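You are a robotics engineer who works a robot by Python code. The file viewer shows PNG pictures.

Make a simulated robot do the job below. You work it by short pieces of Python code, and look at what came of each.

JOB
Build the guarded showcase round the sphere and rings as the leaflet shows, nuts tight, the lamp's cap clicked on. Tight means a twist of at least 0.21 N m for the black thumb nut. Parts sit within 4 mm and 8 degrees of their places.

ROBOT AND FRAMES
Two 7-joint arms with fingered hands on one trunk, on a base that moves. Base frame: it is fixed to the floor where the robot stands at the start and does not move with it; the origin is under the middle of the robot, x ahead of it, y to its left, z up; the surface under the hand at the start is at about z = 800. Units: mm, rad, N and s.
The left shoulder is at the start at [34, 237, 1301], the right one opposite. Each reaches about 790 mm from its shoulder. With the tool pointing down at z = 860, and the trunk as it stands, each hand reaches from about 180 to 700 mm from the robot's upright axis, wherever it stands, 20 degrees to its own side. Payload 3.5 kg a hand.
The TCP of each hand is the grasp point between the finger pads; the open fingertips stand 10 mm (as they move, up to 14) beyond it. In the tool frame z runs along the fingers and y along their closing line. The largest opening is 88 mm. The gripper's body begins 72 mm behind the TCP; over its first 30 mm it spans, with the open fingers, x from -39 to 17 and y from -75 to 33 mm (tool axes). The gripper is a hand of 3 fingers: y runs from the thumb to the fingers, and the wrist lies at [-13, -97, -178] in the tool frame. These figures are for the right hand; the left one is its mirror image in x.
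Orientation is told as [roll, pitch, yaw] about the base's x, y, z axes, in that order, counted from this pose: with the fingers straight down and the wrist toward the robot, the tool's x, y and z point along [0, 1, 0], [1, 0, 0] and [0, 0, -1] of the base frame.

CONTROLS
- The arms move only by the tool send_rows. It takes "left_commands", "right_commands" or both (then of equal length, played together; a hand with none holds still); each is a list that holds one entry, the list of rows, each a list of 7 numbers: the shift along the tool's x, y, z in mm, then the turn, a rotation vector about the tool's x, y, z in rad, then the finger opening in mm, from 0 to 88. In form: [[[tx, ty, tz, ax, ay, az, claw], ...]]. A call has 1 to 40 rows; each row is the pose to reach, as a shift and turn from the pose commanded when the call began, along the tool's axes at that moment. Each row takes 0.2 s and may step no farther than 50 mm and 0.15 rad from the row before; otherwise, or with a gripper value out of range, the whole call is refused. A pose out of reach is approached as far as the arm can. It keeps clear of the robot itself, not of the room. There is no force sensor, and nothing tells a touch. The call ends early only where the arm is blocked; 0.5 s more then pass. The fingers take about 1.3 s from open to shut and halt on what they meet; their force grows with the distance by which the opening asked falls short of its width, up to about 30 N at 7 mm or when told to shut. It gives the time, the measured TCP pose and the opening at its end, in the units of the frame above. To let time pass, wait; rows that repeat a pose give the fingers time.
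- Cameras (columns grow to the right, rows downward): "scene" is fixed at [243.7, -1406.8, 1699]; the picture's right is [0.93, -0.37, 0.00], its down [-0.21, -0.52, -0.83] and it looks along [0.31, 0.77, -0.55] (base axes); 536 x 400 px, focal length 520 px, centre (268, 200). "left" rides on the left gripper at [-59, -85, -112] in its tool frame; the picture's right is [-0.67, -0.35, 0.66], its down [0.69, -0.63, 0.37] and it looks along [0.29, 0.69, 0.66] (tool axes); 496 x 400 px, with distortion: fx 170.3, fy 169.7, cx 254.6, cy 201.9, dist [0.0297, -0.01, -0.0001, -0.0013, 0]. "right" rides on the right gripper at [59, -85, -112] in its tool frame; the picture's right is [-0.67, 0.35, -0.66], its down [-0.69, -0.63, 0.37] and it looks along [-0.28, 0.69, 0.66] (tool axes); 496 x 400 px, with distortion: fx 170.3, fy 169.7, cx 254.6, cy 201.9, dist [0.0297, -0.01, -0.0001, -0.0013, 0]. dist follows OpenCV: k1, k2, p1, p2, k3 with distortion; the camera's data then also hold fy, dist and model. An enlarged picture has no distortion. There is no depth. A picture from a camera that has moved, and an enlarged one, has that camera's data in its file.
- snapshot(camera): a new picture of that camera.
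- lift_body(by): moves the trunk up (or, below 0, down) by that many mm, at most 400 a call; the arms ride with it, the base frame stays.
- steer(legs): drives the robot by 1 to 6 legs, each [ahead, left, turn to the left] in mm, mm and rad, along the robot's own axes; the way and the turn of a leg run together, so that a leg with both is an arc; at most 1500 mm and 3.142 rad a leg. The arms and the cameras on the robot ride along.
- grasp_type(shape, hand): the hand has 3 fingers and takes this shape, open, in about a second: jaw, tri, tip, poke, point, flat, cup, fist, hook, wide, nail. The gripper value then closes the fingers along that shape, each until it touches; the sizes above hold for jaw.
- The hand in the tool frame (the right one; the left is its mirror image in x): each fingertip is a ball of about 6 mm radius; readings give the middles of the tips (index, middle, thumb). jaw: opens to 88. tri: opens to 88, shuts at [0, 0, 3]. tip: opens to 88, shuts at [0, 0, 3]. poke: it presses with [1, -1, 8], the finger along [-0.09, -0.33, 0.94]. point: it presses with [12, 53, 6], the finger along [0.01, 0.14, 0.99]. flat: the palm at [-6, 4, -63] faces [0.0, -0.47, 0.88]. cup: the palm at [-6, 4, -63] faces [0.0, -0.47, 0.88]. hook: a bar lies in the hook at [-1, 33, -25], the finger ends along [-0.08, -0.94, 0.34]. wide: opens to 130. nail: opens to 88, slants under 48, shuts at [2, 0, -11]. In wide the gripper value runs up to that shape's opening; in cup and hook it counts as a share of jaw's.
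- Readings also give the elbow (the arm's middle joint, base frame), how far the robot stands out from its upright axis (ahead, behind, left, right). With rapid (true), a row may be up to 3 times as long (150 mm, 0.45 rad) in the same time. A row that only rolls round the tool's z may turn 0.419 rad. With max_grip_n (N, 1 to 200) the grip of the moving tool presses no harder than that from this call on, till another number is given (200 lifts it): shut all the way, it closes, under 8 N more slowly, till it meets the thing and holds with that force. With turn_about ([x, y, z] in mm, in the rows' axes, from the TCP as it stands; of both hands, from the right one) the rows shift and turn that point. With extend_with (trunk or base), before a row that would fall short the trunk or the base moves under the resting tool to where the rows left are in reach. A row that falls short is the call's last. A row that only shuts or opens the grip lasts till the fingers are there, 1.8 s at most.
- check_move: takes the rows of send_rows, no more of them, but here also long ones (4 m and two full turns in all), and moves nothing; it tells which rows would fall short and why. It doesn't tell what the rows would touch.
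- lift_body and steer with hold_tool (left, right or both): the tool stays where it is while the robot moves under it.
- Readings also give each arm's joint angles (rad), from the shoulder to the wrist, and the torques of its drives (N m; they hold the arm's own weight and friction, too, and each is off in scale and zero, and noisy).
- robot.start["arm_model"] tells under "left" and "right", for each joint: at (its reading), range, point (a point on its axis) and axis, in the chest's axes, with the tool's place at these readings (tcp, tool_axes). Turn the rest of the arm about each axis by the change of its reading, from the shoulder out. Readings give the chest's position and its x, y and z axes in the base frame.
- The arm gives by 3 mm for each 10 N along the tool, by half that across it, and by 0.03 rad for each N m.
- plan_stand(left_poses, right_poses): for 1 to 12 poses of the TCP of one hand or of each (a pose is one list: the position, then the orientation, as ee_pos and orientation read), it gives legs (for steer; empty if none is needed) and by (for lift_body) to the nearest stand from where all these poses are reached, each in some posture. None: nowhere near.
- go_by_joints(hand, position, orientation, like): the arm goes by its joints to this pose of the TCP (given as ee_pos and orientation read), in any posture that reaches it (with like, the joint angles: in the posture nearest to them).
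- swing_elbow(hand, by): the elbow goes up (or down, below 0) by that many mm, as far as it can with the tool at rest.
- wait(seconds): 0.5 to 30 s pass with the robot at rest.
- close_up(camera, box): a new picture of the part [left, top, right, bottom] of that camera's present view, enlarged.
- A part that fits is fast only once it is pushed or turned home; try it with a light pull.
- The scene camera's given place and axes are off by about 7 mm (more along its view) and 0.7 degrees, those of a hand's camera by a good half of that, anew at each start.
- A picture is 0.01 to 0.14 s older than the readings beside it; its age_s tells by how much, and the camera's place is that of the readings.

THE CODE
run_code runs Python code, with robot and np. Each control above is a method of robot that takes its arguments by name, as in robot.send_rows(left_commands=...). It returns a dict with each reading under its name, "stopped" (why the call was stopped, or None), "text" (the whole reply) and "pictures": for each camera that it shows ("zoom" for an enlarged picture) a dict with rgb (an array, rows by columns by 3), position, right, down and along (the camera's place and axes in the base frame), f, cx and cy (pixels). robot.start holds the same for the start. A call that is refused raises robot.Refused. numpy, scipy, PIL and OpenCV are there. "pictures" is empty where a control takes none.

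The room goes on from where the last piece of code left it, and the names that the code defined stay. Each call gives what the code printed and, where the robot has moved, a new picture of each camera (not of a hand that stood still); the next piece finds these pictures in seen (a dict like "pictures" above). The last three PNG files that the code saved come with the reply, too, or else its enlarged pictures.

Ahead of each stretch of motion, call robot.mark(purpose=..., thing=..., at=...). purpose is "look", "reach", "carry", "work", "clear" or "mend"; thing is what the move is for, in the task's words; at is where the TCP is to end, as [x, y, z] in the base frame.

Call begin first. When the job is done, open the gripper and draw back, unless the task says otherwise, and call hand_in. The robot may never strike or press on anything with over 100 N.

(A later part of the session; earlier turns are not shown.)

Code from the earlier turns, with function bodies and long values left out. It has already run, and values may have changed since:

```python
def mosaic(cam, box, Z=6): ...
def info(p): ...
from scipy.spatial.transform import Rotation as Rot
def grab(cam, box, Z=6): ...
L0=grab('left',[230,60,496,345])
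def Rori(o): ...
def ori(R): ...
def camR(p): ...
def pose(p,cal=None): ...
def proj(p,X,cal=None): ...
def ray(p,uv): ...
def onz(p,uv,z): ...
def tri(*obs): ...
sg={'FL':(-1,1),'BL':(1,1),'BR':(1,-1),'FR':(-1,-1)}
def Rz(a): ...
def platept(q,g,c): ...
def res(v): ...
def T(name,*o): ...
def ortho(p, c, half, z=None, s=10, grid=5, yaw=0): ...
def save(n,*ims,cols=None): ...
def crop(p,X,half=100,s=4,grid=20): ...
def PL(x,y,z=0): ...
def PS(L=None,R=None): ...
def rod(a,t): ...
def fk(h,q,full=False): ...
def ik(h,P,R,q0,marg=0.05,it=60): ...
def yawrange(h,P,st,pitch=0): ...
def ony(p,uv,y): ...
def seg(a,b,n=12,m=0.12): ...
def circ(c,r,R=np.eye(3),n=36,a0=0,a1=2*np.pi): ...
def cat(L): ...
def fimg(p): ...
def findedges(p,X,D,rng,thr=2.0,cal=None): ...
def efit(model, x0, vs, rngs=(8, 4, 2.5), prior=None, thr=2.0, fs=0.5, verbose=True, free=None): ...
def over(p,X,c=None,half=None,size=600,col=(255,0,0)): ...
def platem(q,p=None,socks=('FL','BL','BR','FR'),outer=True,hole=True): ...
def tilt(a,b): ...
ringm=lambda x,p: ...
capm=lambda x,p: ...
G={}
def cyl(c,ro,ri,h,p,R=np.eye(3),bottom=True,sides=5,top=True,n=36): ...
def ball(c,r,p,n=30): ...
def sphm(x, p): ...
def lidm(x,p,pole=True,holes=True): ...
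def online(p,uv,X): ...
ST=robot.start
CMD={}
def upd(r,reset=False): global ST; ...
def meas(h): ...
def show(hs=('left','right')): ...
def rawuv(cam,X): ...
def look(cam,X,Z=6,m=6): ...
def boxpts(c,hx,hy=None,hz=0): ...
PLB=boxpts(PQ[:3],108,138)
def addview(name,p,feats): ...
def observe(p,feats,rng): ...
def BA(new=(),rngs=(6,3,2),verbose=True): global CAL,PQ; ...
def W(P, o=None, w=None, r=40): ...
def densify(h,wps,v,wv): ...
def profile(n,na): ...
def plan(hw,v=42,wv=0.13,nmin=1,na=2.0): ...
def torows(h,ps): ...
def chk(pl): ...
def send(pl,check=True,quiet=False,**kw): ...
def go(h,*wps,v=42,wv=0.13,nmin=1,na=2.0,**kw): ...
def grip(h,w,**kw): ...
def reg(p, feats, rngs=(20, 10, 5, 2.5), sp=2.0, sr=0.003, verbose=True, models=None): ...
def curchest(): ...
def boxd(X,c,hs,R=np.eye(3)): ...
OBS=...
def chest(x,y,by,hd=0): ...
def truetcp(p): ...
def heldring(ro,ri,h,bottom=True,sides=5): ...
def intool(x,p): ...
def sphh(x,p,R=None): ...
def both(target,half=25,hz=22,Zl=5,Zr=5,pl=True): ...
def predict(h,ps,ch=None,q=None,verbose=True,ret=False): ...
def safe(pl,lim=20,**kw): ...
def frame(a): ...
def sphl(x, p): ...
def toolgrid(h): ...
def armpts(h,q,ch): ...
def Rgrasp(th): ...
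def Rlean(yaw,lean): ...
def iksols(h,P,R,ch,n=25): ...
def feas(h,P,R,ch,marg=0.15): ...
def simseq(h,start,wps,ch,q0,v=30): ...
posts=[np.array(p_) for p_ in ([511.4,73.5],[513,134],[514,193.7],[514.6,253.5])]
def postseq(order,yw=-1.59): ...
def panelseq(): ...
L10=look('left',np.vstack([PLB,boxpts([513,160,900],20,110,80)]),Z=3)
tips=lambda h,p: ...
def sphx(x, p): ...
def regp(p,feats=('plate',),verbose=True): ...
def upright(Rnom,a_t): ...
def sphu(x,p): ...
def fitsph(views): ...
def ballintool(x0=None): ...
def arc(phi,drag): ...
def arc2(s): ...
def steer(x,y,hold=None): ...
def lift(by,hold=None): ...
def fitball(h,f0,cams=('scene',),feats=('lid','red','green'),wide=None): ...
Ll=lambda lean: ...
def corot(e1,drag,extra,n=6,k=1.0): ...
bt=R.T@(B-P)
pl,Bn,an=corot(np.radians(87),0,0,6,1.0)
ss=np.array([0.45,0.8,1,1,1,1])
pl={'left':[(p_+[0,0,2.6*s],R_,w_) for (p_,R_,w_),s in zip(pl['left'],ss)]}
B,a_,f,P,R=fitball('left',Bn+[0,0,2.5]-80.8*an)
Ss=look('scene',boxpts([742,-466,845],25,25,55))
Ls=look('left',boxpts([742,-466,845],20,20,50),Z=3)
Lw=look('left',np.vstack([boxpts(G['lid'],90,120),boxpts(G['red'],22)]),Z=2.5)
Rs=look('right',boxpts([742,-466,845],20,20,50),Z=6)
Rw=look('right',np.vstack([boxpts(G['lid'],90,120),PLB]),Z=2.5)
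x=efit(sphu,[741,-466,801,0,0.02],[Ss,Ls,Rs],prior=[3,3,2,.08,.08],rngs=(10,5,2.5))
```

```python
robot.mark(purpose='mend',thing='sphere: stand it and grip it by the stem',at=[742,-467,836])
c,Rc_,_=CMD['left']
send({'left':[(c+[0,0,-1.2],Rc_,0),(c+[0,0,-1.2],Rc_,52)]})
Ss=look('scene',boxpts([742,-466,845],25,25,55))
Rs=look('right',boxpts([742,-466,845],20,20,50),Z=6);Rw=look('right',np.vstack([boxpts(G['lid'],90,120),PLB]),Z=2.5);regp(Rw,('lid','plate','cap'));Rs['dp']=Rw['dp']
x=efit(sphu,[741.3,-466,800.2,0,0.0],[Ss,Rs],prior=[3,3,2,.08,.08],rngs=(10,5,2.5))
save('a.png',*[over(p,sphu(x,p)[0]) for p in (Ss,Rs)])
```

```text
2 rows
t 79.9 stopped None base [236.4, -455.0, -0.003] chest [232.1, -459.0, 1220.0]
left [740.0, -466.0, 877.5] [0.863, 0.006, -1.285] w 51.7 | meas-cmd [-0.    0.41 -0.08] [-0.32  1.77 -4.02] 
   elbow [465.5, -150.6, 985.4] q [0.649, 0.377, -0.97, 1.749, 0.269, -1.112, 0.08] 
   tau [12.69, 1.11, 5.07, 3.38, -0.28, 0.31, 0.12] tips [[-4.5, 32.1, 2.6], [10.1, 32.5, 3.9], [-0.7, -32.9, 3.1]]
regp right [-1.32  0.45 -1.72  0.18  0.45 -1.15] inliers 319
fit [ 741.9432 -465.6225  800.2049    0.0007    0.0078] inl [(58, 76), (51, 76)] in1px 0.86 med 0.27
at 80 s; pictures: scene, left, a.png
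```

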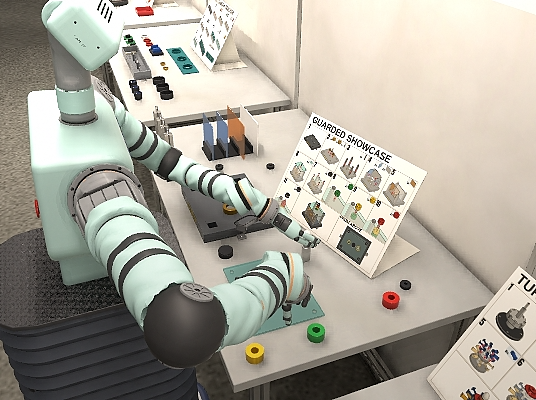

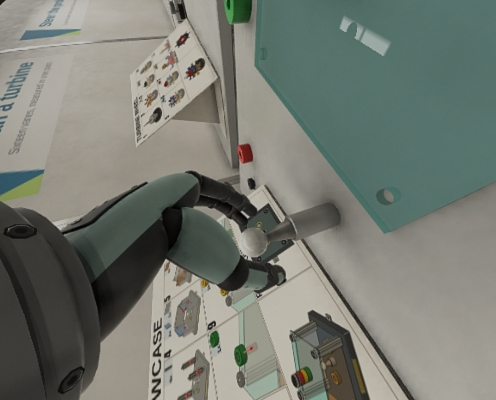

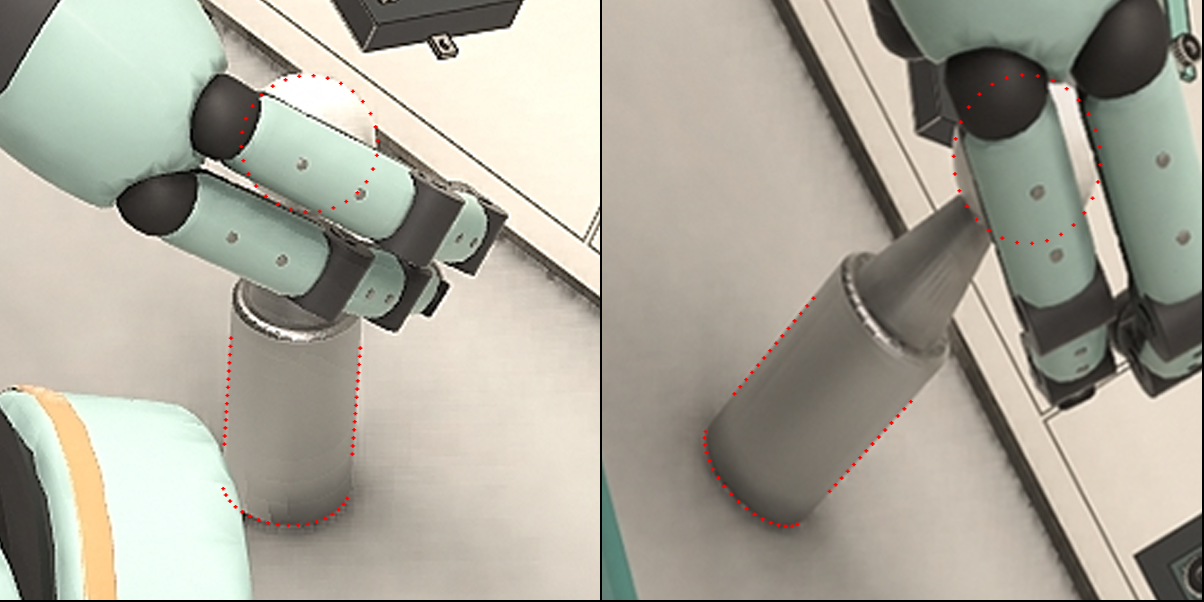

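```python
sp=np.array([742.1,-465.7,800.2]);Rg=Rori([0,0,-0.75]);gp=sp+[0,0,36]-Rg@[1,-1.5,0]
pl=plan({'left':[W([742,-466,876],Rlean(-0.9,-0.15),52,8),W(gp+[0,0,4],Rg,46)]},v=10,wv=0.12)
safe(pl)
def upv(h,base,hz=50,others=('scene',),feats=('lid','red','green'),wide=None):
    bb=boxpts(np.array(base)+[0,0,45],20,20,hz);vs=[]
    for cam in (h,)+tuple(others):
        z=look(cam,bb,Z=3 if cam==h else 6)
        if cam==h: w=look(cam,wide if wide is not None else np.vstack([boxpts(G['lid'],90,120),boxpts(G['red'],22)]),Z=2.5);regp(w,feats);z['dp']=w['dp']
        elif cam!='scene': w=look(cam,np.vstack([boxpts(G['lid'],90,120),PLB]),Z=2.5);regp(w,('lid','plate','cap'));z['dp']=w['dp']
        vs.append(z)
    return vs
vs=upv('left',sp);P,R=truetcp(vs[0]);print(P,R.T@(sp+[0,0,36]-P))
save('a.png',*[over(p,np.vstack([sphu([*sp,0,0],p)[0],tips('left',vs[0])])) for p in vs])
```

```text
left end elbow [ 469.83 -199.14  985.29] q [ 0.67  0.2  -0.63  1.44  0.87 -1.33  0.42] bad [] column 67 
   near: {}
12 rows
t 82.7 stopped None base [236.4, -455.0, -0.003] chest [232.3, -459.2, 1220.0]
left [741.8, -466.9, 839.5] [-0.001, 0.003, -0.748] w 46.5 | meas-cmd [-0.72  0.55 -0.7 ] [1.31 2.88 2.  ] 
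   elbow [471.2, -195.9, 980.8] q [0.663, 0.202, -0.621, 1.463, 0.871, -1.351, 0.431] 
   tau [14.64, 0.29, 3.72, 4.09, -0.15, 0.63, 0.17] tips [[-4.8, 29.6, 3.4], [10.1, 28.4, 2.9], [0.0, -29.5, 1.7]]
regp left [ 0.75 -1.14 -0.22  0.6   1.81 -0.2 ] inliers 211
[ 742.35 -468.    839.09] [ 1.52 -1.73  2.89]
at 83 s; pictures: scene, left, a.png
```

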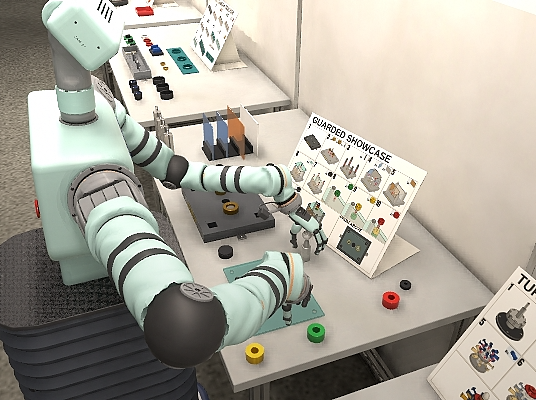

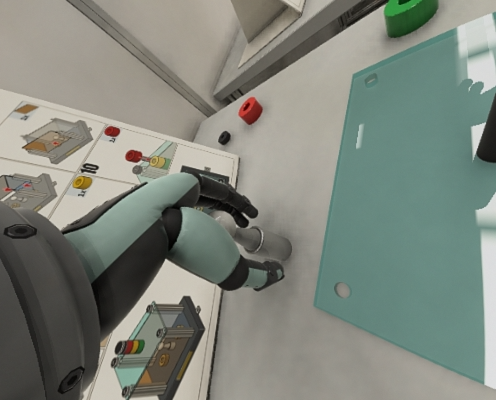

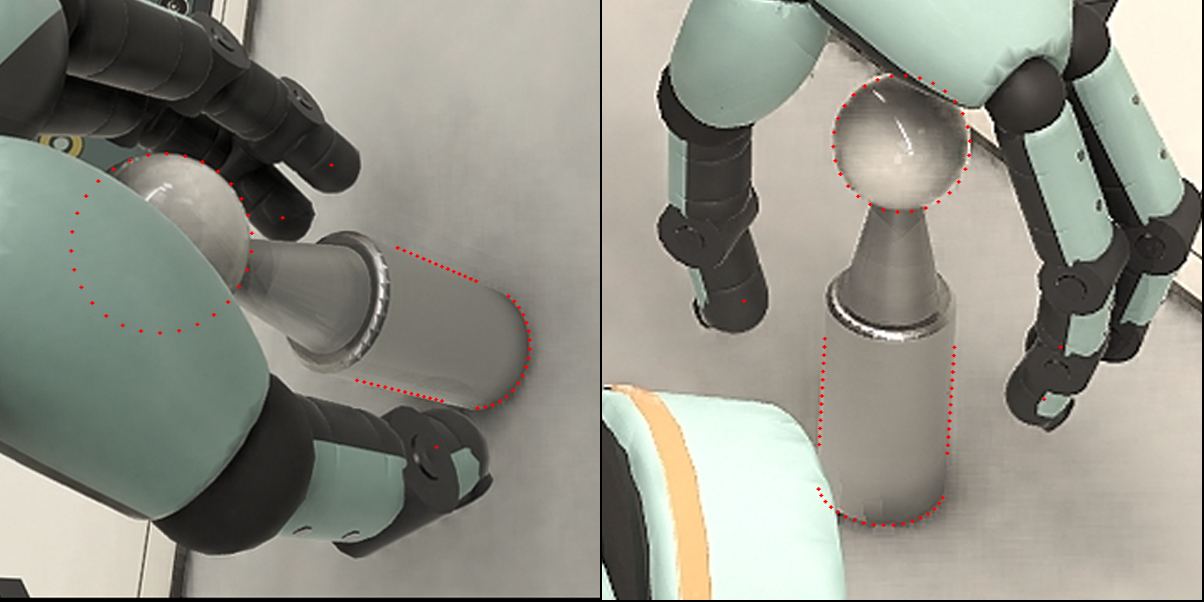

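```python
c,Rc_,_=CMD['left'];c2=c+[0,0,-2.7]+Rc_@[0.5,0,0]
send({'left':[(c2,Rc_,36),(c2,Rc_,0)]},max_grip_n=9)
def fitup(vs,f0,t0=(0,0)):
    x=efit(sphu,[*f0,*t0],vs,prior=[3,3,3,.05,.05],rngs=(10,5,2.5));P,R=truetcp(vs[0])
    print('foot in tool',R.T@(x[:3]-P),'axis',np.round(R.T@tilt(x[3],x[4])[:,2],3).tolist(),'tcp',P)
    save('a.png',*[over(p,sphu(x,p)[0]) for p in vs]);return x,P,R
x,P,R=fitup(upv('left',sp),sp);ft_t=R.T@(x[:3]-P)
robot.mark(purpose='carry',thing='sphere to the centre hole',at=[619,-170,845])
go('left',W(c2+[0,0,35],r=10),W(c2+[-8,22,58]),v=14)
P,R=meas('left');x,P,R=fitup(upv('left',P+R@ft_t),P+R@ft_t)
```

```text
2 rows
t 85.0 stopped None base [236.4, -455.0, -0.003] chest [232.5, -459.2, 1220.0]
left [742.9, -465.9, 837.0] [0.001, 0.003, -0.748] w 17.2 | meas-cmd [ 0.04  1.19 -0.5 ] [2.78 1.52 2.  ] 
   elbow [465.7, -197.3, 983.8] q [0.661, 0.202, -0.625, 1.456, 0.866, -1.339, 0.424] 
   tau [15.33, 0.43, 4.49, 4.1, -0.17, 0.5, 0.1] tips [[-5.6, 12.1, 3.0], [10.5, 13.2, 2.7], [-0.2, -17.2, 2.2]]
regp left [ 0.92 -0.26  1.38 -1.4   2.08 -0.32] inliers 200
fit [ 742.0442 -465.0907  800.5071   -0.0011    0.0026] inl [(36, 76), (58, 76)] in1px 0.85 med 0.28
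foot in tool [-0.07 -1.85 37.69] axis [0.001, -0.002, -1.0] tcp [ 743.59 -466.35  838.19]
7 rows
t 86.7 stopped None base [236.4, -455.0, -0.003] chest [232.5, -458.9, 1220.0]
left [737.0, -444.2, 895.7] [0.001, 0.002, -0.748] w 17.1 | meas-cmd [2.14 0.89 0.2 ] [2.09 0.78 2.  ] 
   elbow [472.3, -177.7, 989.3] q [0.675, 0.272, -0.56, 1.649, 1.002, -1.56, 0.536] 
   tau [16.13, 1.07, 4.95, 4.26, -0.02, 0.61, 0.16] tips [[-5.6, 12.1, 3.0], [10.5, 13.2, 2.7], [-0.2, -17.2, 2.2]]
regp left [ 0.21 -0.67 -1.4   0.01  2.58 -0.01] inliers 260
fit [ 735.5917 -442.6194  858.2453   -0.0145    0.0123] inl [(46, 76), (65, 76)] in1px 0.91 med 0.11
foot in tool [ 0.78 -2.36 35.8 ] axis [0.018, -0.005, -1.0] tcp [ 736.92 -444.87  894.04]
at 87 s; pictures: scene, left, a.png
```

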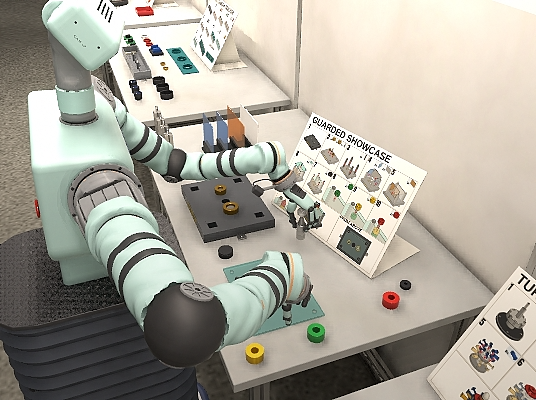

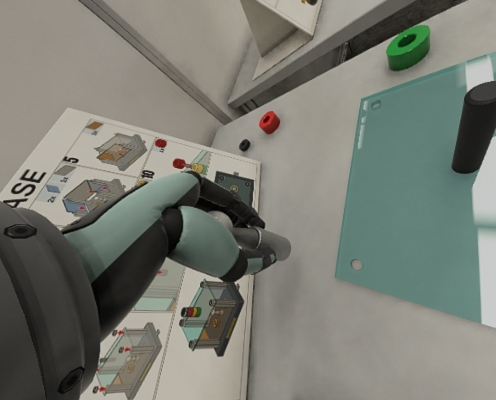

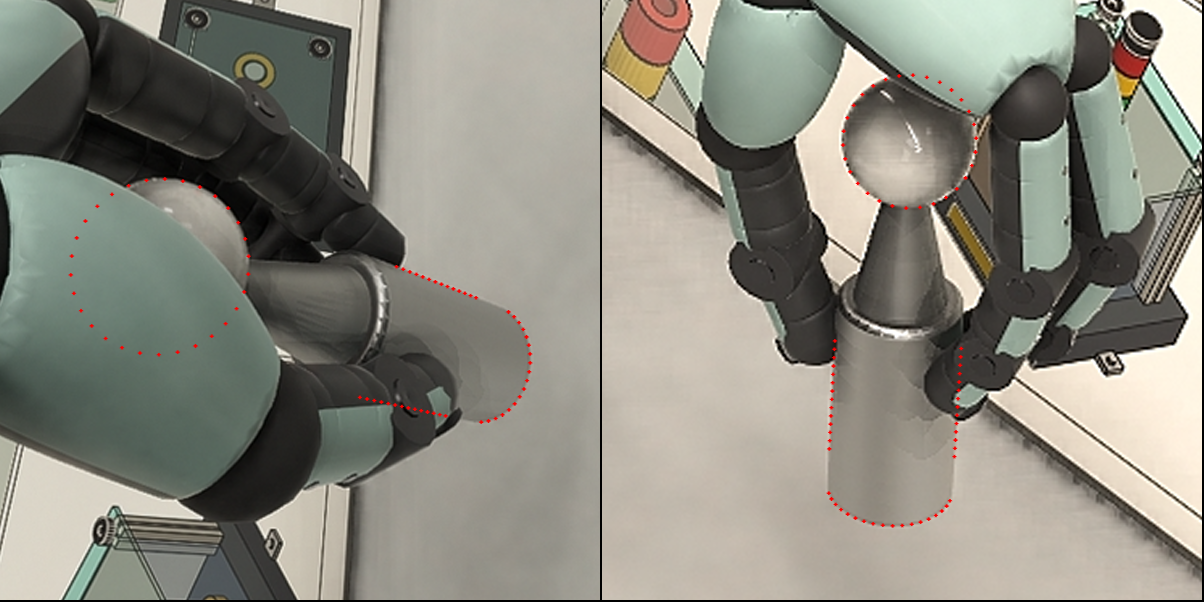

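```python
ft_t=R.T@(x[:3]-P);ax_t=R.T@tilt(x[3],x[4])[:,2]
def align(Rnom,a_t):
    a=Rnom@a_t;v=np.cross(a,[0,0,1.]);n=np.linalg.norm(v)
    return Rnom if n<1e-9 else Rot.from_rotvec(v/n*np.arcsin(n)).as_matrix()@Rnom
Rt=align(Rori([0,0,-0.7]),ax_t);hole=PL(0,0);tg=hole+[0,0,6.5]-Rt@ft_t-[1,0,0]
pl=plan({'left':[W([690,-340,898],None,0,60),W([tg[0],tg[1],897],Rt,0,14),W(tg,Rt)]},v=22,na=3)
safe(pl)
P,R=meas('left');vs=upv('left',P+R@ft_t,others=('scene','right'),feats=('plate',),wide=PLB);P,R=truetcp(vs[0])
x,P,R=fitup(vs,P+R@ft_t);print(x[:3]-hole)
```

```text
left end elbow [ 285.46   -1.11 1008.07] q [ 0.    0.81 -0.1   2.08  1.36 -1.38  0.11] bad [] column 87 
   near: {}
17 rows
t 91.2 stopped None base [236.4, -455.0, -0.003] chest [230.8, -457.8, 1220.6]
left [619.2, -171.5, 874.1] [0.019, 0.006, -0.698] w 16.0 | meas-cmd [0.89 0.13 1.8 ] [1.41 0.44 1.95] 
   elbow [286.7, -0.5, 1011.1] q [0.005, 0.82, -0.096, 2.093, 1.368, -1.384, 0.124] 
   tau [7.69, 7.03, 5.84, 3.99, 0.0, 0.66, 0.19] tips [[-5.6, 12.1, 3.0], [10.5, 13.2, 2.7], [-0.2, -17.2, 2.2]]
regp left [ 0.56  0.58  0.31 -0.85  1.27  0.33] inliers 176
regp right [-1.6  -0.78  0.03  0.44  0.53 -2.03] inliers 338
fit [ 618.1177 -170.3307  835.6211   -0.0295    0.0333] inl [(46, 76), (61, 76), (0, 76)] in1px 0.88 med 0.21
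foot in tool [-1.15 -1.32 38.65] axis [0.061, 0.0, -0.998] tcp [ 619.62 -170.98  874.28]
[-0.17 -1.42  5.59]
at 91 s; pictures: scene, left, a.png
```

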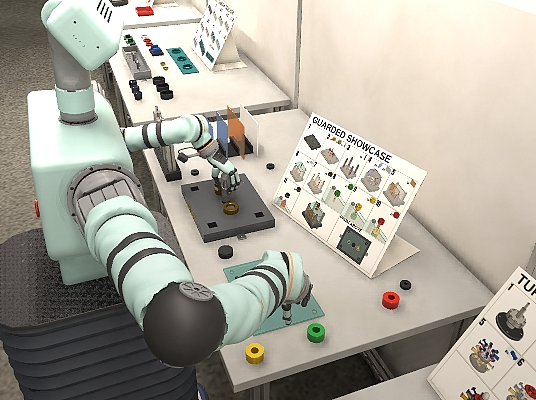

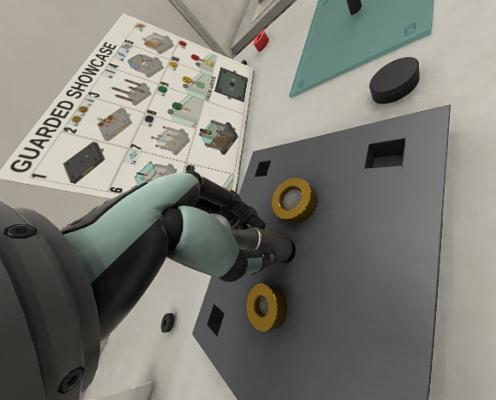

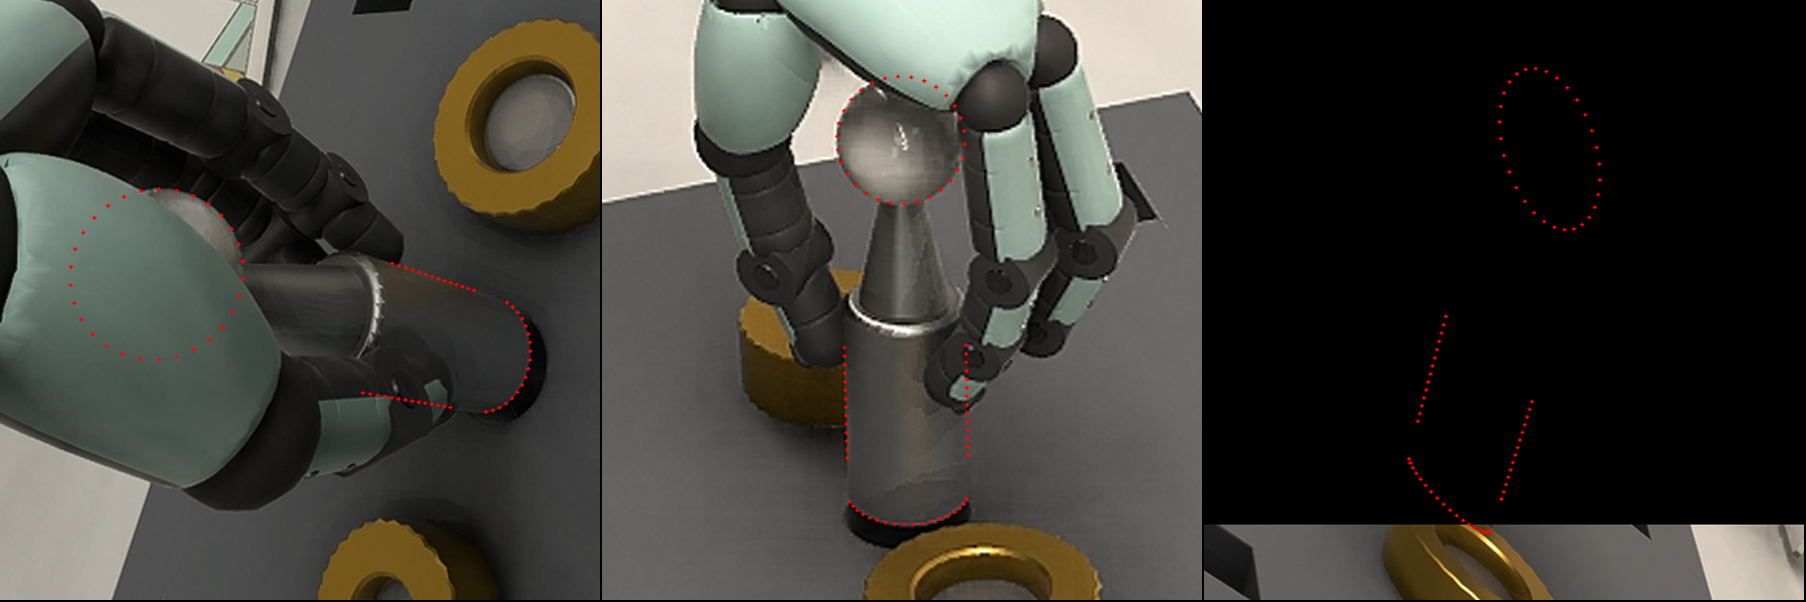

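```python
def corr(h,P,pt,goal,dR=np.eye(3)):
    # new commanded pose so that held point pt (true TCP at P) goes to goal, turning by dR about it
    c,Rc_,_=CMD[h];Pn=np.array(goal)+dR@(P-pt);return c+(Pn-P),dR@Rc_
dR=tilt(-x[3]*1.2,-x[4]*1.2);xt=R[:,0]
c1,R1_=corr('left',P,x[:3],hole+[0,0,2.5]+0.3*xt,dR)
pl=plan({'left':[W(c1,R1_,0,1),W(c1+[0,0,-9.5])]},v=3.5,wv=0.025)
tau0=np.array(ST['left_joint torques']);send(pl)
P,R=meas('left');vs=upv('left',P+R@(R.T@(hole-P)),others=('scene',),feats=('plate',),wide=PLB);P,R=truetcp(vs[0])
def sphin(x,p):
    R=tilt(x[3],x[4]);b=np.array(x[:3])
    return cat([cyl(b+R[:,2]*43,11.9,0,22,p,R,top=False,bottom=False,sides=12),ball(b+R[:,2]*80.8,12.3,p)])
x=efit(sphin,[*hole[:2],P[2]-39.5,0,0],vs,prior=[3,3,4,.05,.05],rngs=(14,7,3));print(x[:3]-hole,R.T@(x[:3]-P))
save('a.png',*[over(p,sphin(x,p)[0],c=hole+[0,0,35],half=[110,130][i]) for i,p in enumerate(vs)])
```

```text
7 rows
t 92.8 stopped None base [236.4, -455.0, -0.003] chest [230.8, -457.8, 1220.6]
left [617.3, -168.9, 861.0] [0.068, 0.001, -0.701] w 15.7 | meas-cmd [0.17 2.45 1.3 ] [ 0.32  5.03 -1.09] 
   elbow [277.8, -2.1, 1002.4] q [-0.024, 0.791, -0.106, 2.098, 1.279, -1.346, 0.084] 
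   tau [6.13, 6.04, 6.2, 4.08, 0.0, 0.7, 0.17] tips [[-5.6, 12.1, 3.0], [8.5, 13.2, 4.1], [0.7, -17.3, 3.4]]
regp left [ 0.2  -0.22  1.48 -0.66 -1.66  0.09] inliers 182
fit [ 617.6439 -169.0322  823.3536   -0.0261    0.0177] inl [(28, 54), (37, 54)] in1px 0.66 med 0.47
[-0.65 -0.12 -6.68] [-2.6  -0.15 39.22]
at 93 s; pictures: scene, left, a.png
```

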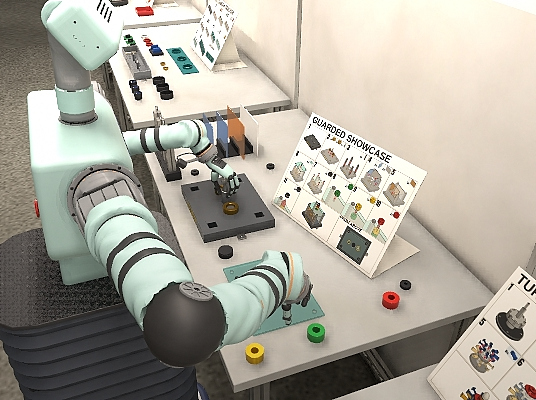

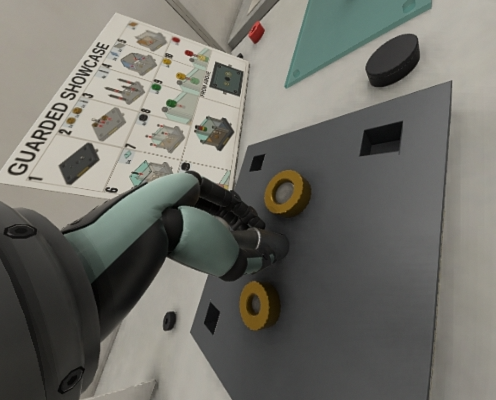

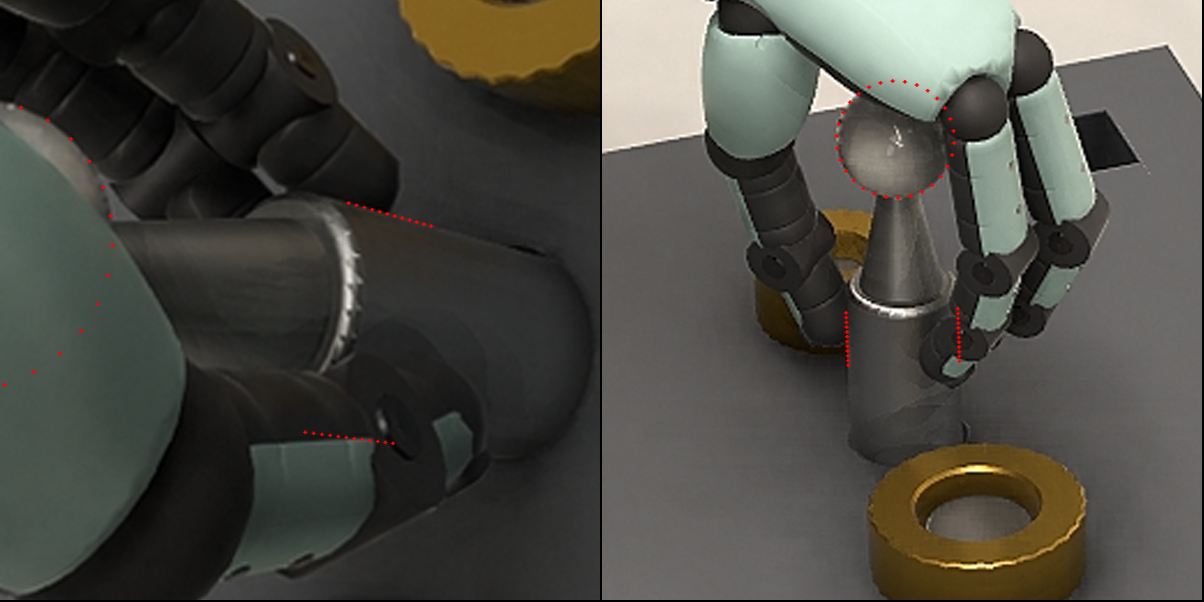

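```python
c=CMD['left'][0]
go('left',W(c+[0,-0.8,-17]),v=5)
vs=upv('left',hole-[0,0,22],others=('scene',),feats=('plate',),wide=PLB);P,R=truetcp(vs[0])
x=efit(lambda x,p:ball(x,12.3,p),[*hole[:2],887],[vs[1]],prior=[1,1,4],rngs=(10,5,2.5));print(x-hole-[0,0,80.8],P)
save('a.png',*[over(p,ball(x,12.3,p)[0],c=hole+[0,0,25],half=[110,130][i]) for i,p in enumerate(vs)])
```

```text
5 rows
t 94.1 stopped None base [236.4, -455.0, -0.003] chest [230.8, -457.9, 1220.7]
left [615.6, -171.0, 844.2] [0.068, -0.001, -0.701] w 16.5 | meas-cmd [-1.53  1.15  1.5 ] [-0.96  3.5  -1.09] 
   elbow [274.3, -9.6, 994.9] q [-0.037, 0.763, -0.124, 2.065, 1.241, -1.306, 0.04] 
   tau [5.16, 6.28, 4.89, 3.92, 0.14, 0.35, 0.12] tips [[-3.7, 12.0, 2.3], [8.1, 14.2, 3.3], [-0.1, -15.8, 2.1]]
regp left [-0.52 -0.18 -0.75  0.08  1.06 -0.64] inliers 177
fit [ 617.5443 -168.6763  887.7232] inl [(19, 30)] in1px 0.74 med 0.40
[ -0.75   0.23 -23.11] [ 614.97 -171.24  843.33]
at 94 s; pictures: scene, left, a.png
```

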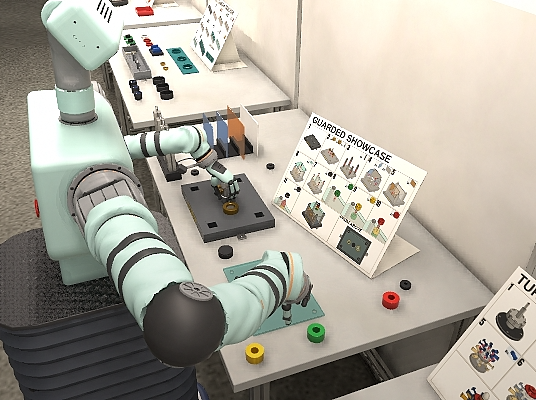

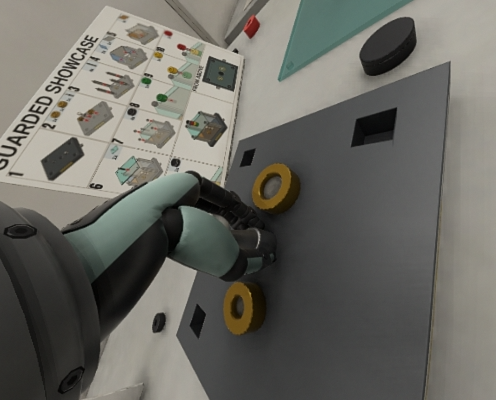

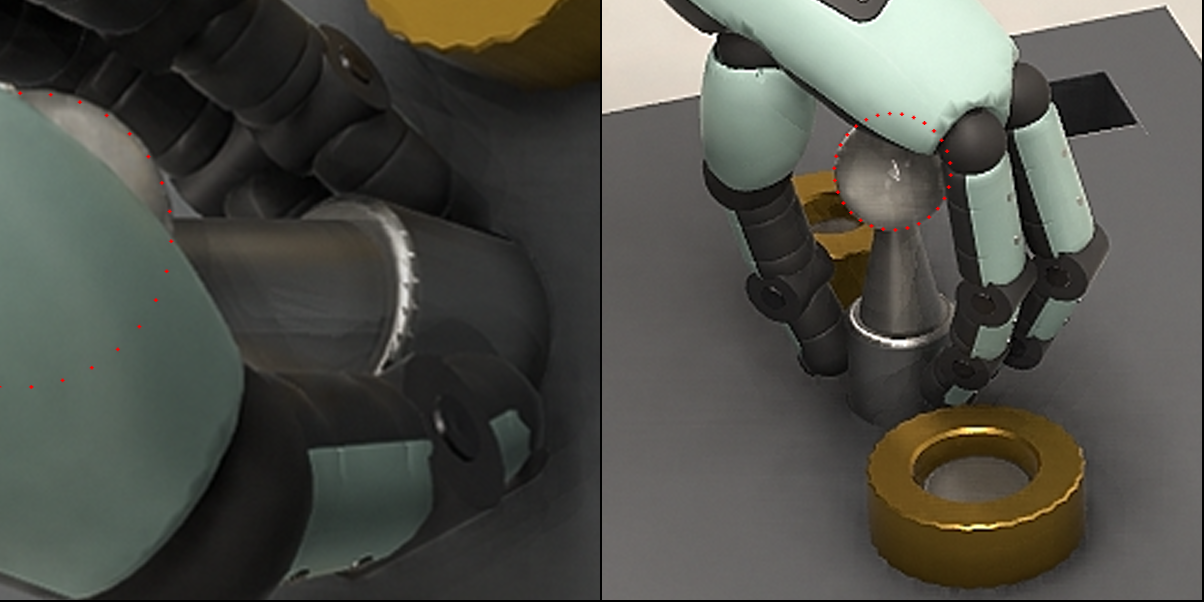

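```python
robot.mark(purpose='clear',thing='sphere',at=[610,-205,935])
c,Rc_,_=CMD['left']
send({'left':[(c,Rc_,44)]},quiet=True)
pl=plan({'left':[W(c+[1,1,72],Rori([0,0,-0.65]),46,15),W([618,-205,935],-0.3,46)]},v=26)
safe(pl)
Ss=look('scene',PLB)
x=efit(sphin,[*hole[:2],806,0,0],[Ss],prior=[0.3,0.3,2,0,0],rngs=(6,3));print(x[:3]-hole)
robot.mark(purpose='reach',thing='first post',at=[513,73,932])
lift(70);steer(142,-160);show()
```

```text
left end elbow [ 314.88   -2.2  1010.7 ] q [ 0.11  0.82 -0.17  2.33  1.17 -1.68  0.91] bad [] column 181 
   near: {}
7 rows
t 97.3 stopped None base [236.4, -455.0, -0.003] chest [230.6, -458.1, 1220.3]
left [617.7, -203.3, 936.5] [-0.001, 0.004, -0.302] w 44.5 | meas-cmd [-0.3  1.7  1.5] [ 0.23  4.12 -2.  ] 
   elbow [315.7, 1.2, 1011.5] q [0.11, 0.831, -0.152, 2.347, 1.197, -1.695, 0.918] 
   tau [7.98, 6.36, 5.24, 2.67, -0.18, 0.51, 0.13] tips [[-4.7, 28.5, 2.5], [8.8, 27.5, 4.6], [-0.1, -29.6, 2.3]]
fit [ 617.8087 -168.8741  806.955     0.        0.    ] inl [(51, 54)] in1px 0.94 med 0.18
[ -0.48   0.04 -23.08]
t 101.3 stopped None base [144.6, -165.7, 0.001] chest [119.3, -165.5, 1287.6]
left [519.7, 88.2, 1005.2] [0.0, 0.001, -0.301] w 44.5 | meas-cmd [-5.5   2.38  0.2 ] [ 0.29  0.96 -5.  ] 
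   elbow [237.2, 339.2, 1163.7] q [0.243, 1.145, -0.449, 2.3, 1.124, -1.377, 1.063] 
   tau [8.65, 6.74, 6.58, 2.26, -0.23, 0.37, 0.2] tips [[-4.7, 28.5, 2.5], [8.8, 27.5, 4.6], [0.9, -29.3, 1.7]]
right [474.7, -461.4, 1021.2] [0.0, -0.003, 0.709] w 42.6 | meas-cmd [-8.2   2.95  1.  ] [ 1.95 -2.28  6.  ] 
   elbow [207.8, -702.8, 1315.1] q [0.321, 1.691, -0.712, 2.307, 1.408, -0.609, 0.339] 
   tau [5.84, 9.27, 4.91, 0.81, 0.0, 0.19, 0.02] tips [[4.7, 27.5, 2.8], [-8.8, 26.9, 2.7], [-1.0, -29.0, 2.8]]
at 101 s; pictures: scene, right, left, 661_zoom.png, 662_zoom.png, 663_zoom.png
```

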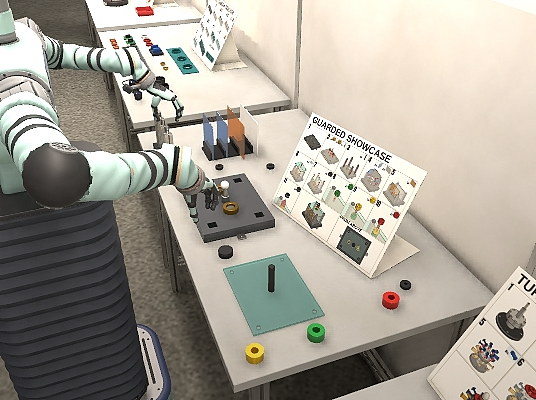

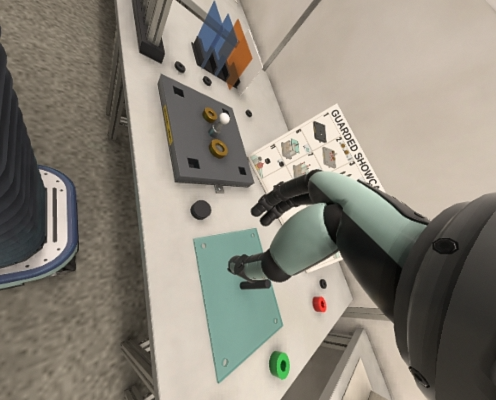

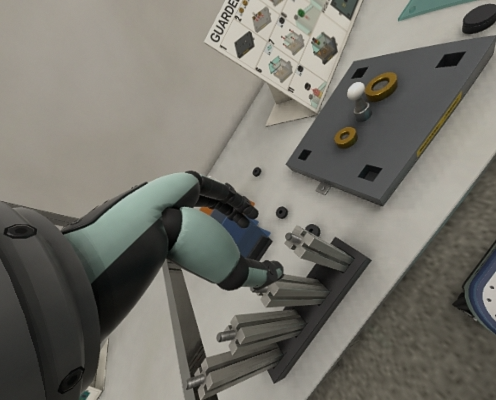

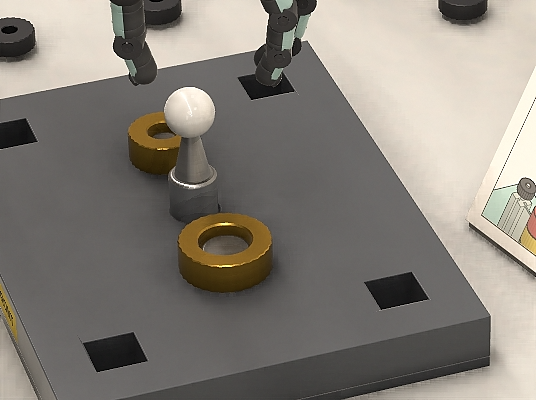

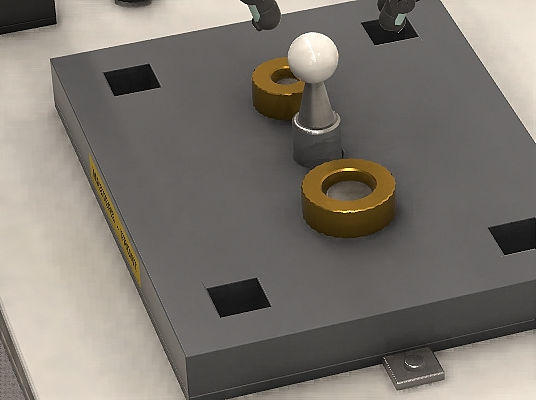

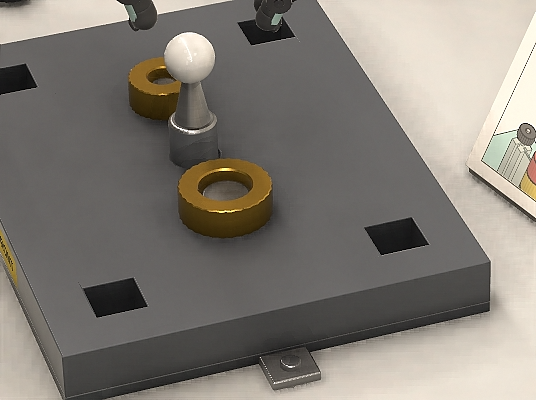

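```python
for h in CMD: CMD[h][0]=meas(h)[0]-[0,0,1.0];CMD[h][1]=meas(h)[1]
PH,SW,SD=12.0,2.5,6.2
def postm(x,p,L=150.,v0=0,v1=120,top=True,bottom=False,stud=True,ph=None,R=None,c=None,vis=None):
    ph=ph or PH
    c=np.array(x[:3]) if c is None else c;R=tilt(x[4],x[5])@Rz(x[3]) if R is None else R;o,_=pose(p);v=R.T@(o-c);S=[]
    if vis is None: vis=p.setdefault('_vis',{}).setdefault((round(c[0]/30),round(c[1]/30),'x'),None) if False else None
    f=lambda a,b,z:c+R@np.array([a,b,z])
    dirs=[np.array(d) for d in((1,0),(0,1),(-1,0),(0,-1))];fv=[(v[:2]@d)>ph for d in dirs]
    for i,d in enumerate(dirs):
        t=np.array([-d[1],d[0]])
        if top:
            for s_ in(-1,1):
                S.append(seg(f(*(d*ph+t*s_*SW),0),f(*(d*ph+t*s_*ph),0),4,0.2))
        # corner between face i and i+1
        on=fv[i] or fv[(i+1)%4];e=d*ph+t*ph
        X,D=seg(f(*e,-v0),f(*e,-v1),22,0.03);S.append((X if on else X*0+o+np.array([0,0,1e4]),D))
        if bottom:
            for s_ in(-1,1):
                X,D=seg(f(*(d*ph+t*s_*SW),-L),f(*(d*ph+t*s_*ph),-L),5,0.2);S.append((X if fv[i] else X*0+o+np.array([0,0,1e4]),D))
    if stud: S.append(circ(f(0,0,20),3.1,R,10))
    return cat(S)
def visible(X): return X[X[:,2]<3000]
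L11=look('left',boxpts([514,165,900],20,110,80),Z=3);Lw=look('left',PLB,Z=3);regp(Lw);L11['dp']=Lw['dp']
POST=[];ims=[]
for i,p_ in enumerate(posts):
    x=efit(postm,[p_[0]+1.6,p_[1]-0.4,956,-0.02,0,0],[L0,L11,L10][:3 if i<2 else 2],prior=[2,2,2,.05,.02,.02],rngs=(8,4,2.5));POST.append(x)
    ims+=[over(p,visible(postm(x,p)[0]),size=450) for p in (L0,L11)]
save('a.png',*ims,cols=4)
```

```text
regp left [ 0.71  0.87  0.02 -2.6   0.09  0.56] inliers 248
fit [513.2767  73.573  958.4778  -0.0171   0.0004   0.0026] inl [(76, 130), (89, 130), (98, 130)] in1px 0.85 med 0.40
fit [514.4788 133.7665 958.6681  -0.0147   0.0037  -0.0021] inl [(91, 130), (85, 130), (96, 130)] in1px 0.77 med 0.56
fit [515.7521 194.2702 958.5897  -0.0035   0.0215  -0.0112] inl [(88, 130), (95, 130)] in1px 0.77 med 0.39
fit [516.264  253.266  959.6857  -0.0213   0.0011  -0.0035] inl [(95, 130), (90, 130)] in1px 0.68 med 0.45
at 101 s; pictures: a.png
```

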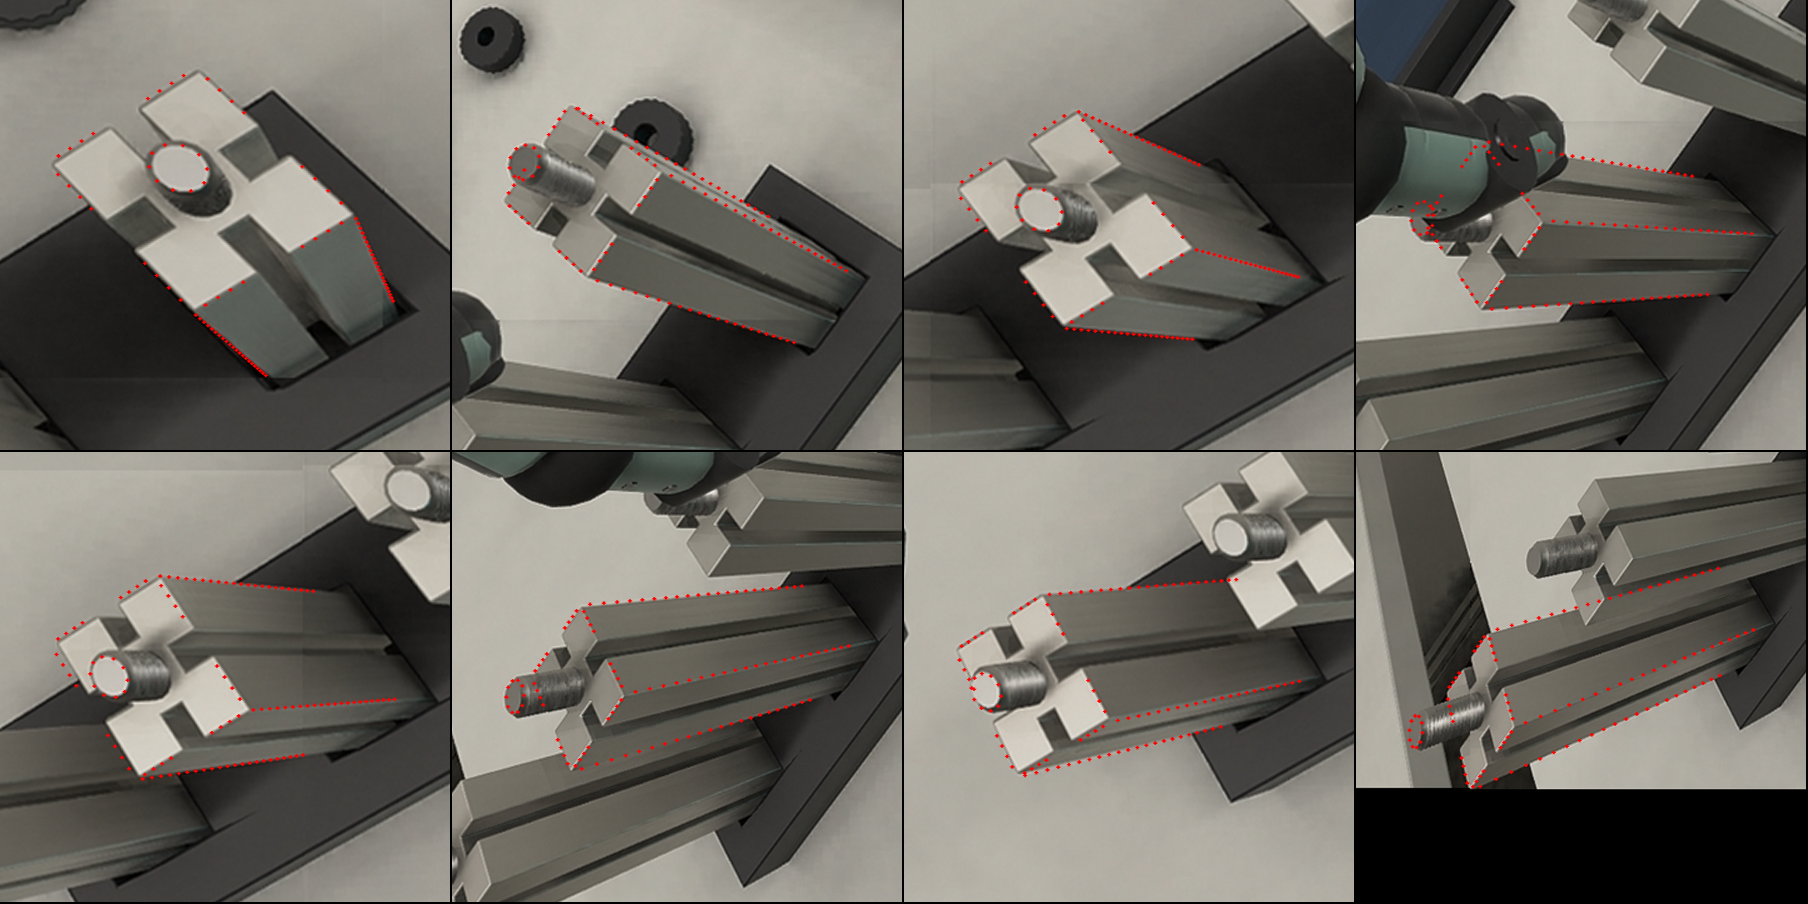

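```python
SOCK={k:PL(a*70,b*100) for k,(a,b) in sg.items()};print(SOCK)
posts=[np.array(p_) for p_ in ([513.3,73.6],[514.5,133.6],[515.6,193.6],[516.5,253.5])]
def postseq(order,yws):
    w=[]
    for p_,k,yw_ in zip(posts,order,yws):
        s_=SOCK[k];w+=[W([*p_,1000],-0.02,r=10),W([*p_,935],r=0),W([*p_,980],r=10),W([*s_[:2],980],yw_,r=10),W([*s_[:2],935],r=0),W([*s_[:2],1000],r=10)]
    return w
O_=OBS.pop('rackposts')
for yws in ([-0.02]*4,[-0.02,-1.59,-0.02,-0.02],[-0.02,-1.59,-0.02,-1.59]):
    print(yws);simseq('left',(CMD['left'][0],CMD['left'][1]),postseq(['BR','FR','BL','FL'],yws),curchest(),ST['left_joint angles'])
OBS['rackposts']=O_
for tg,yw_ in (([380,-540,900],0.6),([420,-600,880],0.7),([400,-560,930],0.9)):
    pl=plan({'right':[W(tg,yw_)]});predict('right',pl['right'])
```

```text
{'FL': array([550.31, -67.52, 830.03]), 'BL': array([690.29, -70.34, 830.03]), 'BR': array([ 686.27, -270.3 ,  830.03]), 'FR': array([ 546.29, -267.48,  830.03])}
[-0.02, -0.02, -0.02, -0.02]
left end elbow [ 310.75  151.61 1035.14] q [ 0.44  0.35 -0.6   2.13  0.88 -2.19  1.57] bad [] column 37 
   near: {}
   min joint margins [0.98 0.32 1.55 0.17 1.64 0.56 1.13]
[-0.02, -1.59, -0.02, -0.02]
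left end elbow [ 333.77  180.64 1060.8 ] q [ 0.54  0.48 -0.71  2.14  0.96 -2.15  1.71] bad [] column 94 
   near: {}
   min joint margins [0.99 0.32 1.62 0.17 1.28 0.71 1.3 ]
[-0.02, -1.59, -0.02, -1.59]
left end elbow [ 375.97  243.9  1149.29] q [ 0.78  0.78 -0.79  1.79  1.9  -1.43 -0.29] bad [] column 104 
   near: {}
   min joint margins [0.99 0.32 1.62 0.17 0.96 0.88 1.36]
right end elbow [ 146.11 -707.29 1292.73] q [-0.32  1.64 -0.6   2.15  0.65 -0.16  0.53] bad [] column 229 
   near: {}
right end elbow [ 154.92 -706.37 1262.12] q [-0.18  1.54 -0.62  1.82  2.27 -0.35 -1.09] bad [] column 248 
   near: {}
right end elbow [ 166.97 -705.51 1320.79] q [-0.16  1.74 -0.65  2.03  2.45 -0.34 -1.28] bad [] column 249 
   near: {}
at 101 s; pictures: none, as the robot has not moved
```

```python
OBS.pop('rackposts',None)
def setposts(inrack,placed):
    for k in list(OBS):
        if k.startswith('post'): OBS.pop(k)
    for i in inrack: OBS[f'post{i}']=([*posts[i],889],[12,12,89],np.eye(3))
    for k in placed: OBS['post'+k]=([*SOCK[k][:2],889],[12,12,89],np.eye(3))
setposts([1,2,3],[])
PYAW=-0.019;pt_t=np.array([0.6,-1.2,0])
def postgrasp(i): Rg=Rori([0,0,PYAW]);return np.r_[posts[i],935]-Rg@pt_t,Rg
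gp,Rg=postgrasp(0)
robot.mark(purpose='reach',thing='first post',at=[float(v) for v in gp])
pl=plan({'left':[W(gp+[0,0,55],Rg,48,12),W(gp+[0,0,4],Rg,46)],'right':[W([440,-570,905],0.45,44)]},v=26)
safe(pl)
def postviews(top,cams=('left',),hz=(25,-140),hx=20,Zl=3):
    bb=np.vstack([boxpts(np.array(top[:3])+[0,0,d],hx) for d in hz]);vs=[]
    for cam in cams:
        z=look(cam,bb,Z=Zl if cam=='left' else 6)
        if cam!='scene': w=look(cam,PLB,Z=3);regp(w);z['dp']=w['dp'];z['wide']=w
        vs.append(z)
    return vs
vs=postviews([*posts[0],958],('left','scene'))
x=efit(postm,[*posts[0],958,PYAW,0,0],vs,prior=[2,2,2,.03,.01,.01],rngs=(8,4,2.5));P,R=truetcp(vs[0]);print(P,ori(R),R.T@(x[:3]-P))
save('a.png',*[over(p,np.vstack([visible(postm(x,p)[0]),tips('left',vs[0])]),size=800) for p in vs])
```

```text
left end elbow [ 229.89  304.47 1102.48] q [ 0.2   0.93 -0.6   2.24  0.79 -1.54  1.41] bad [] column 138 
   near: {'post1': (28, 7, 'palm')}
right end elbow [ 169.56 -707.21 1282.83] q [-0.07  1.62 -0.72  2.02  0.96 -0.23  0.43] bad [] column 245 
   near: {}
8 rows
t 103.4 stopped None base [144.7, -165.9, 0.001] chest [118.7, -168.2, 1289.5]
left [516.3, 70.7, 940.5] [0.007, 0.001, -0.021] w 46.5 | meas-cmd [ 1.81 -2.28  1.5 ] [ 7.02  0.86 -2.  ] 
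   elbow [229.1, 301.7, 1106.5] q [0.194, 0.937, -0.597, 2.244, 0.789, -1.545, 1.408] 
   tau [7.52, 6.34, 5.48, 3.15, -0.27, 0.26, 0.2] tips [[-4.7, 28.5, 2.5], [8.7, 28.5, 4.0], [0.9, -29.3, 1.7]]
right [441.5, -572.0, 906.6] [0.001, 0.003, 0.451] w 42.6 | meas-cmd [ 1.5 -2.   1.6] [-0.41  3.14  1.  ] 
   elbow [171.3, -708.7, 1285.6] q [-0.063, 1.628, -0.724, 2.025, 0.944, -0.232, 0.456] 
   tau [4.13, 11.26, 4.3, 1.08, 0.04, 0.13, -0.01] tips [[4.7, 27.5, 2.8], [-8.8, 26.9, 2.7], [0.4, -28.7, 3.3]]
regp left [ 0.2  -0.24 -1.21 -0.99 -2.4  -0.18] inliers 163
fit [513.5142  73.6897 957.4682  -0.0296  -0.0014   0.0009] inl [(75, 130), (100, 130)] in1px 0.78 med 0.35
[516.78  70.33 939.45] [ 0.01 -0.   -0.02] [  3.4   -3.31 -18.01]
at 103 s; pictures: scene, right, left, a.png
```

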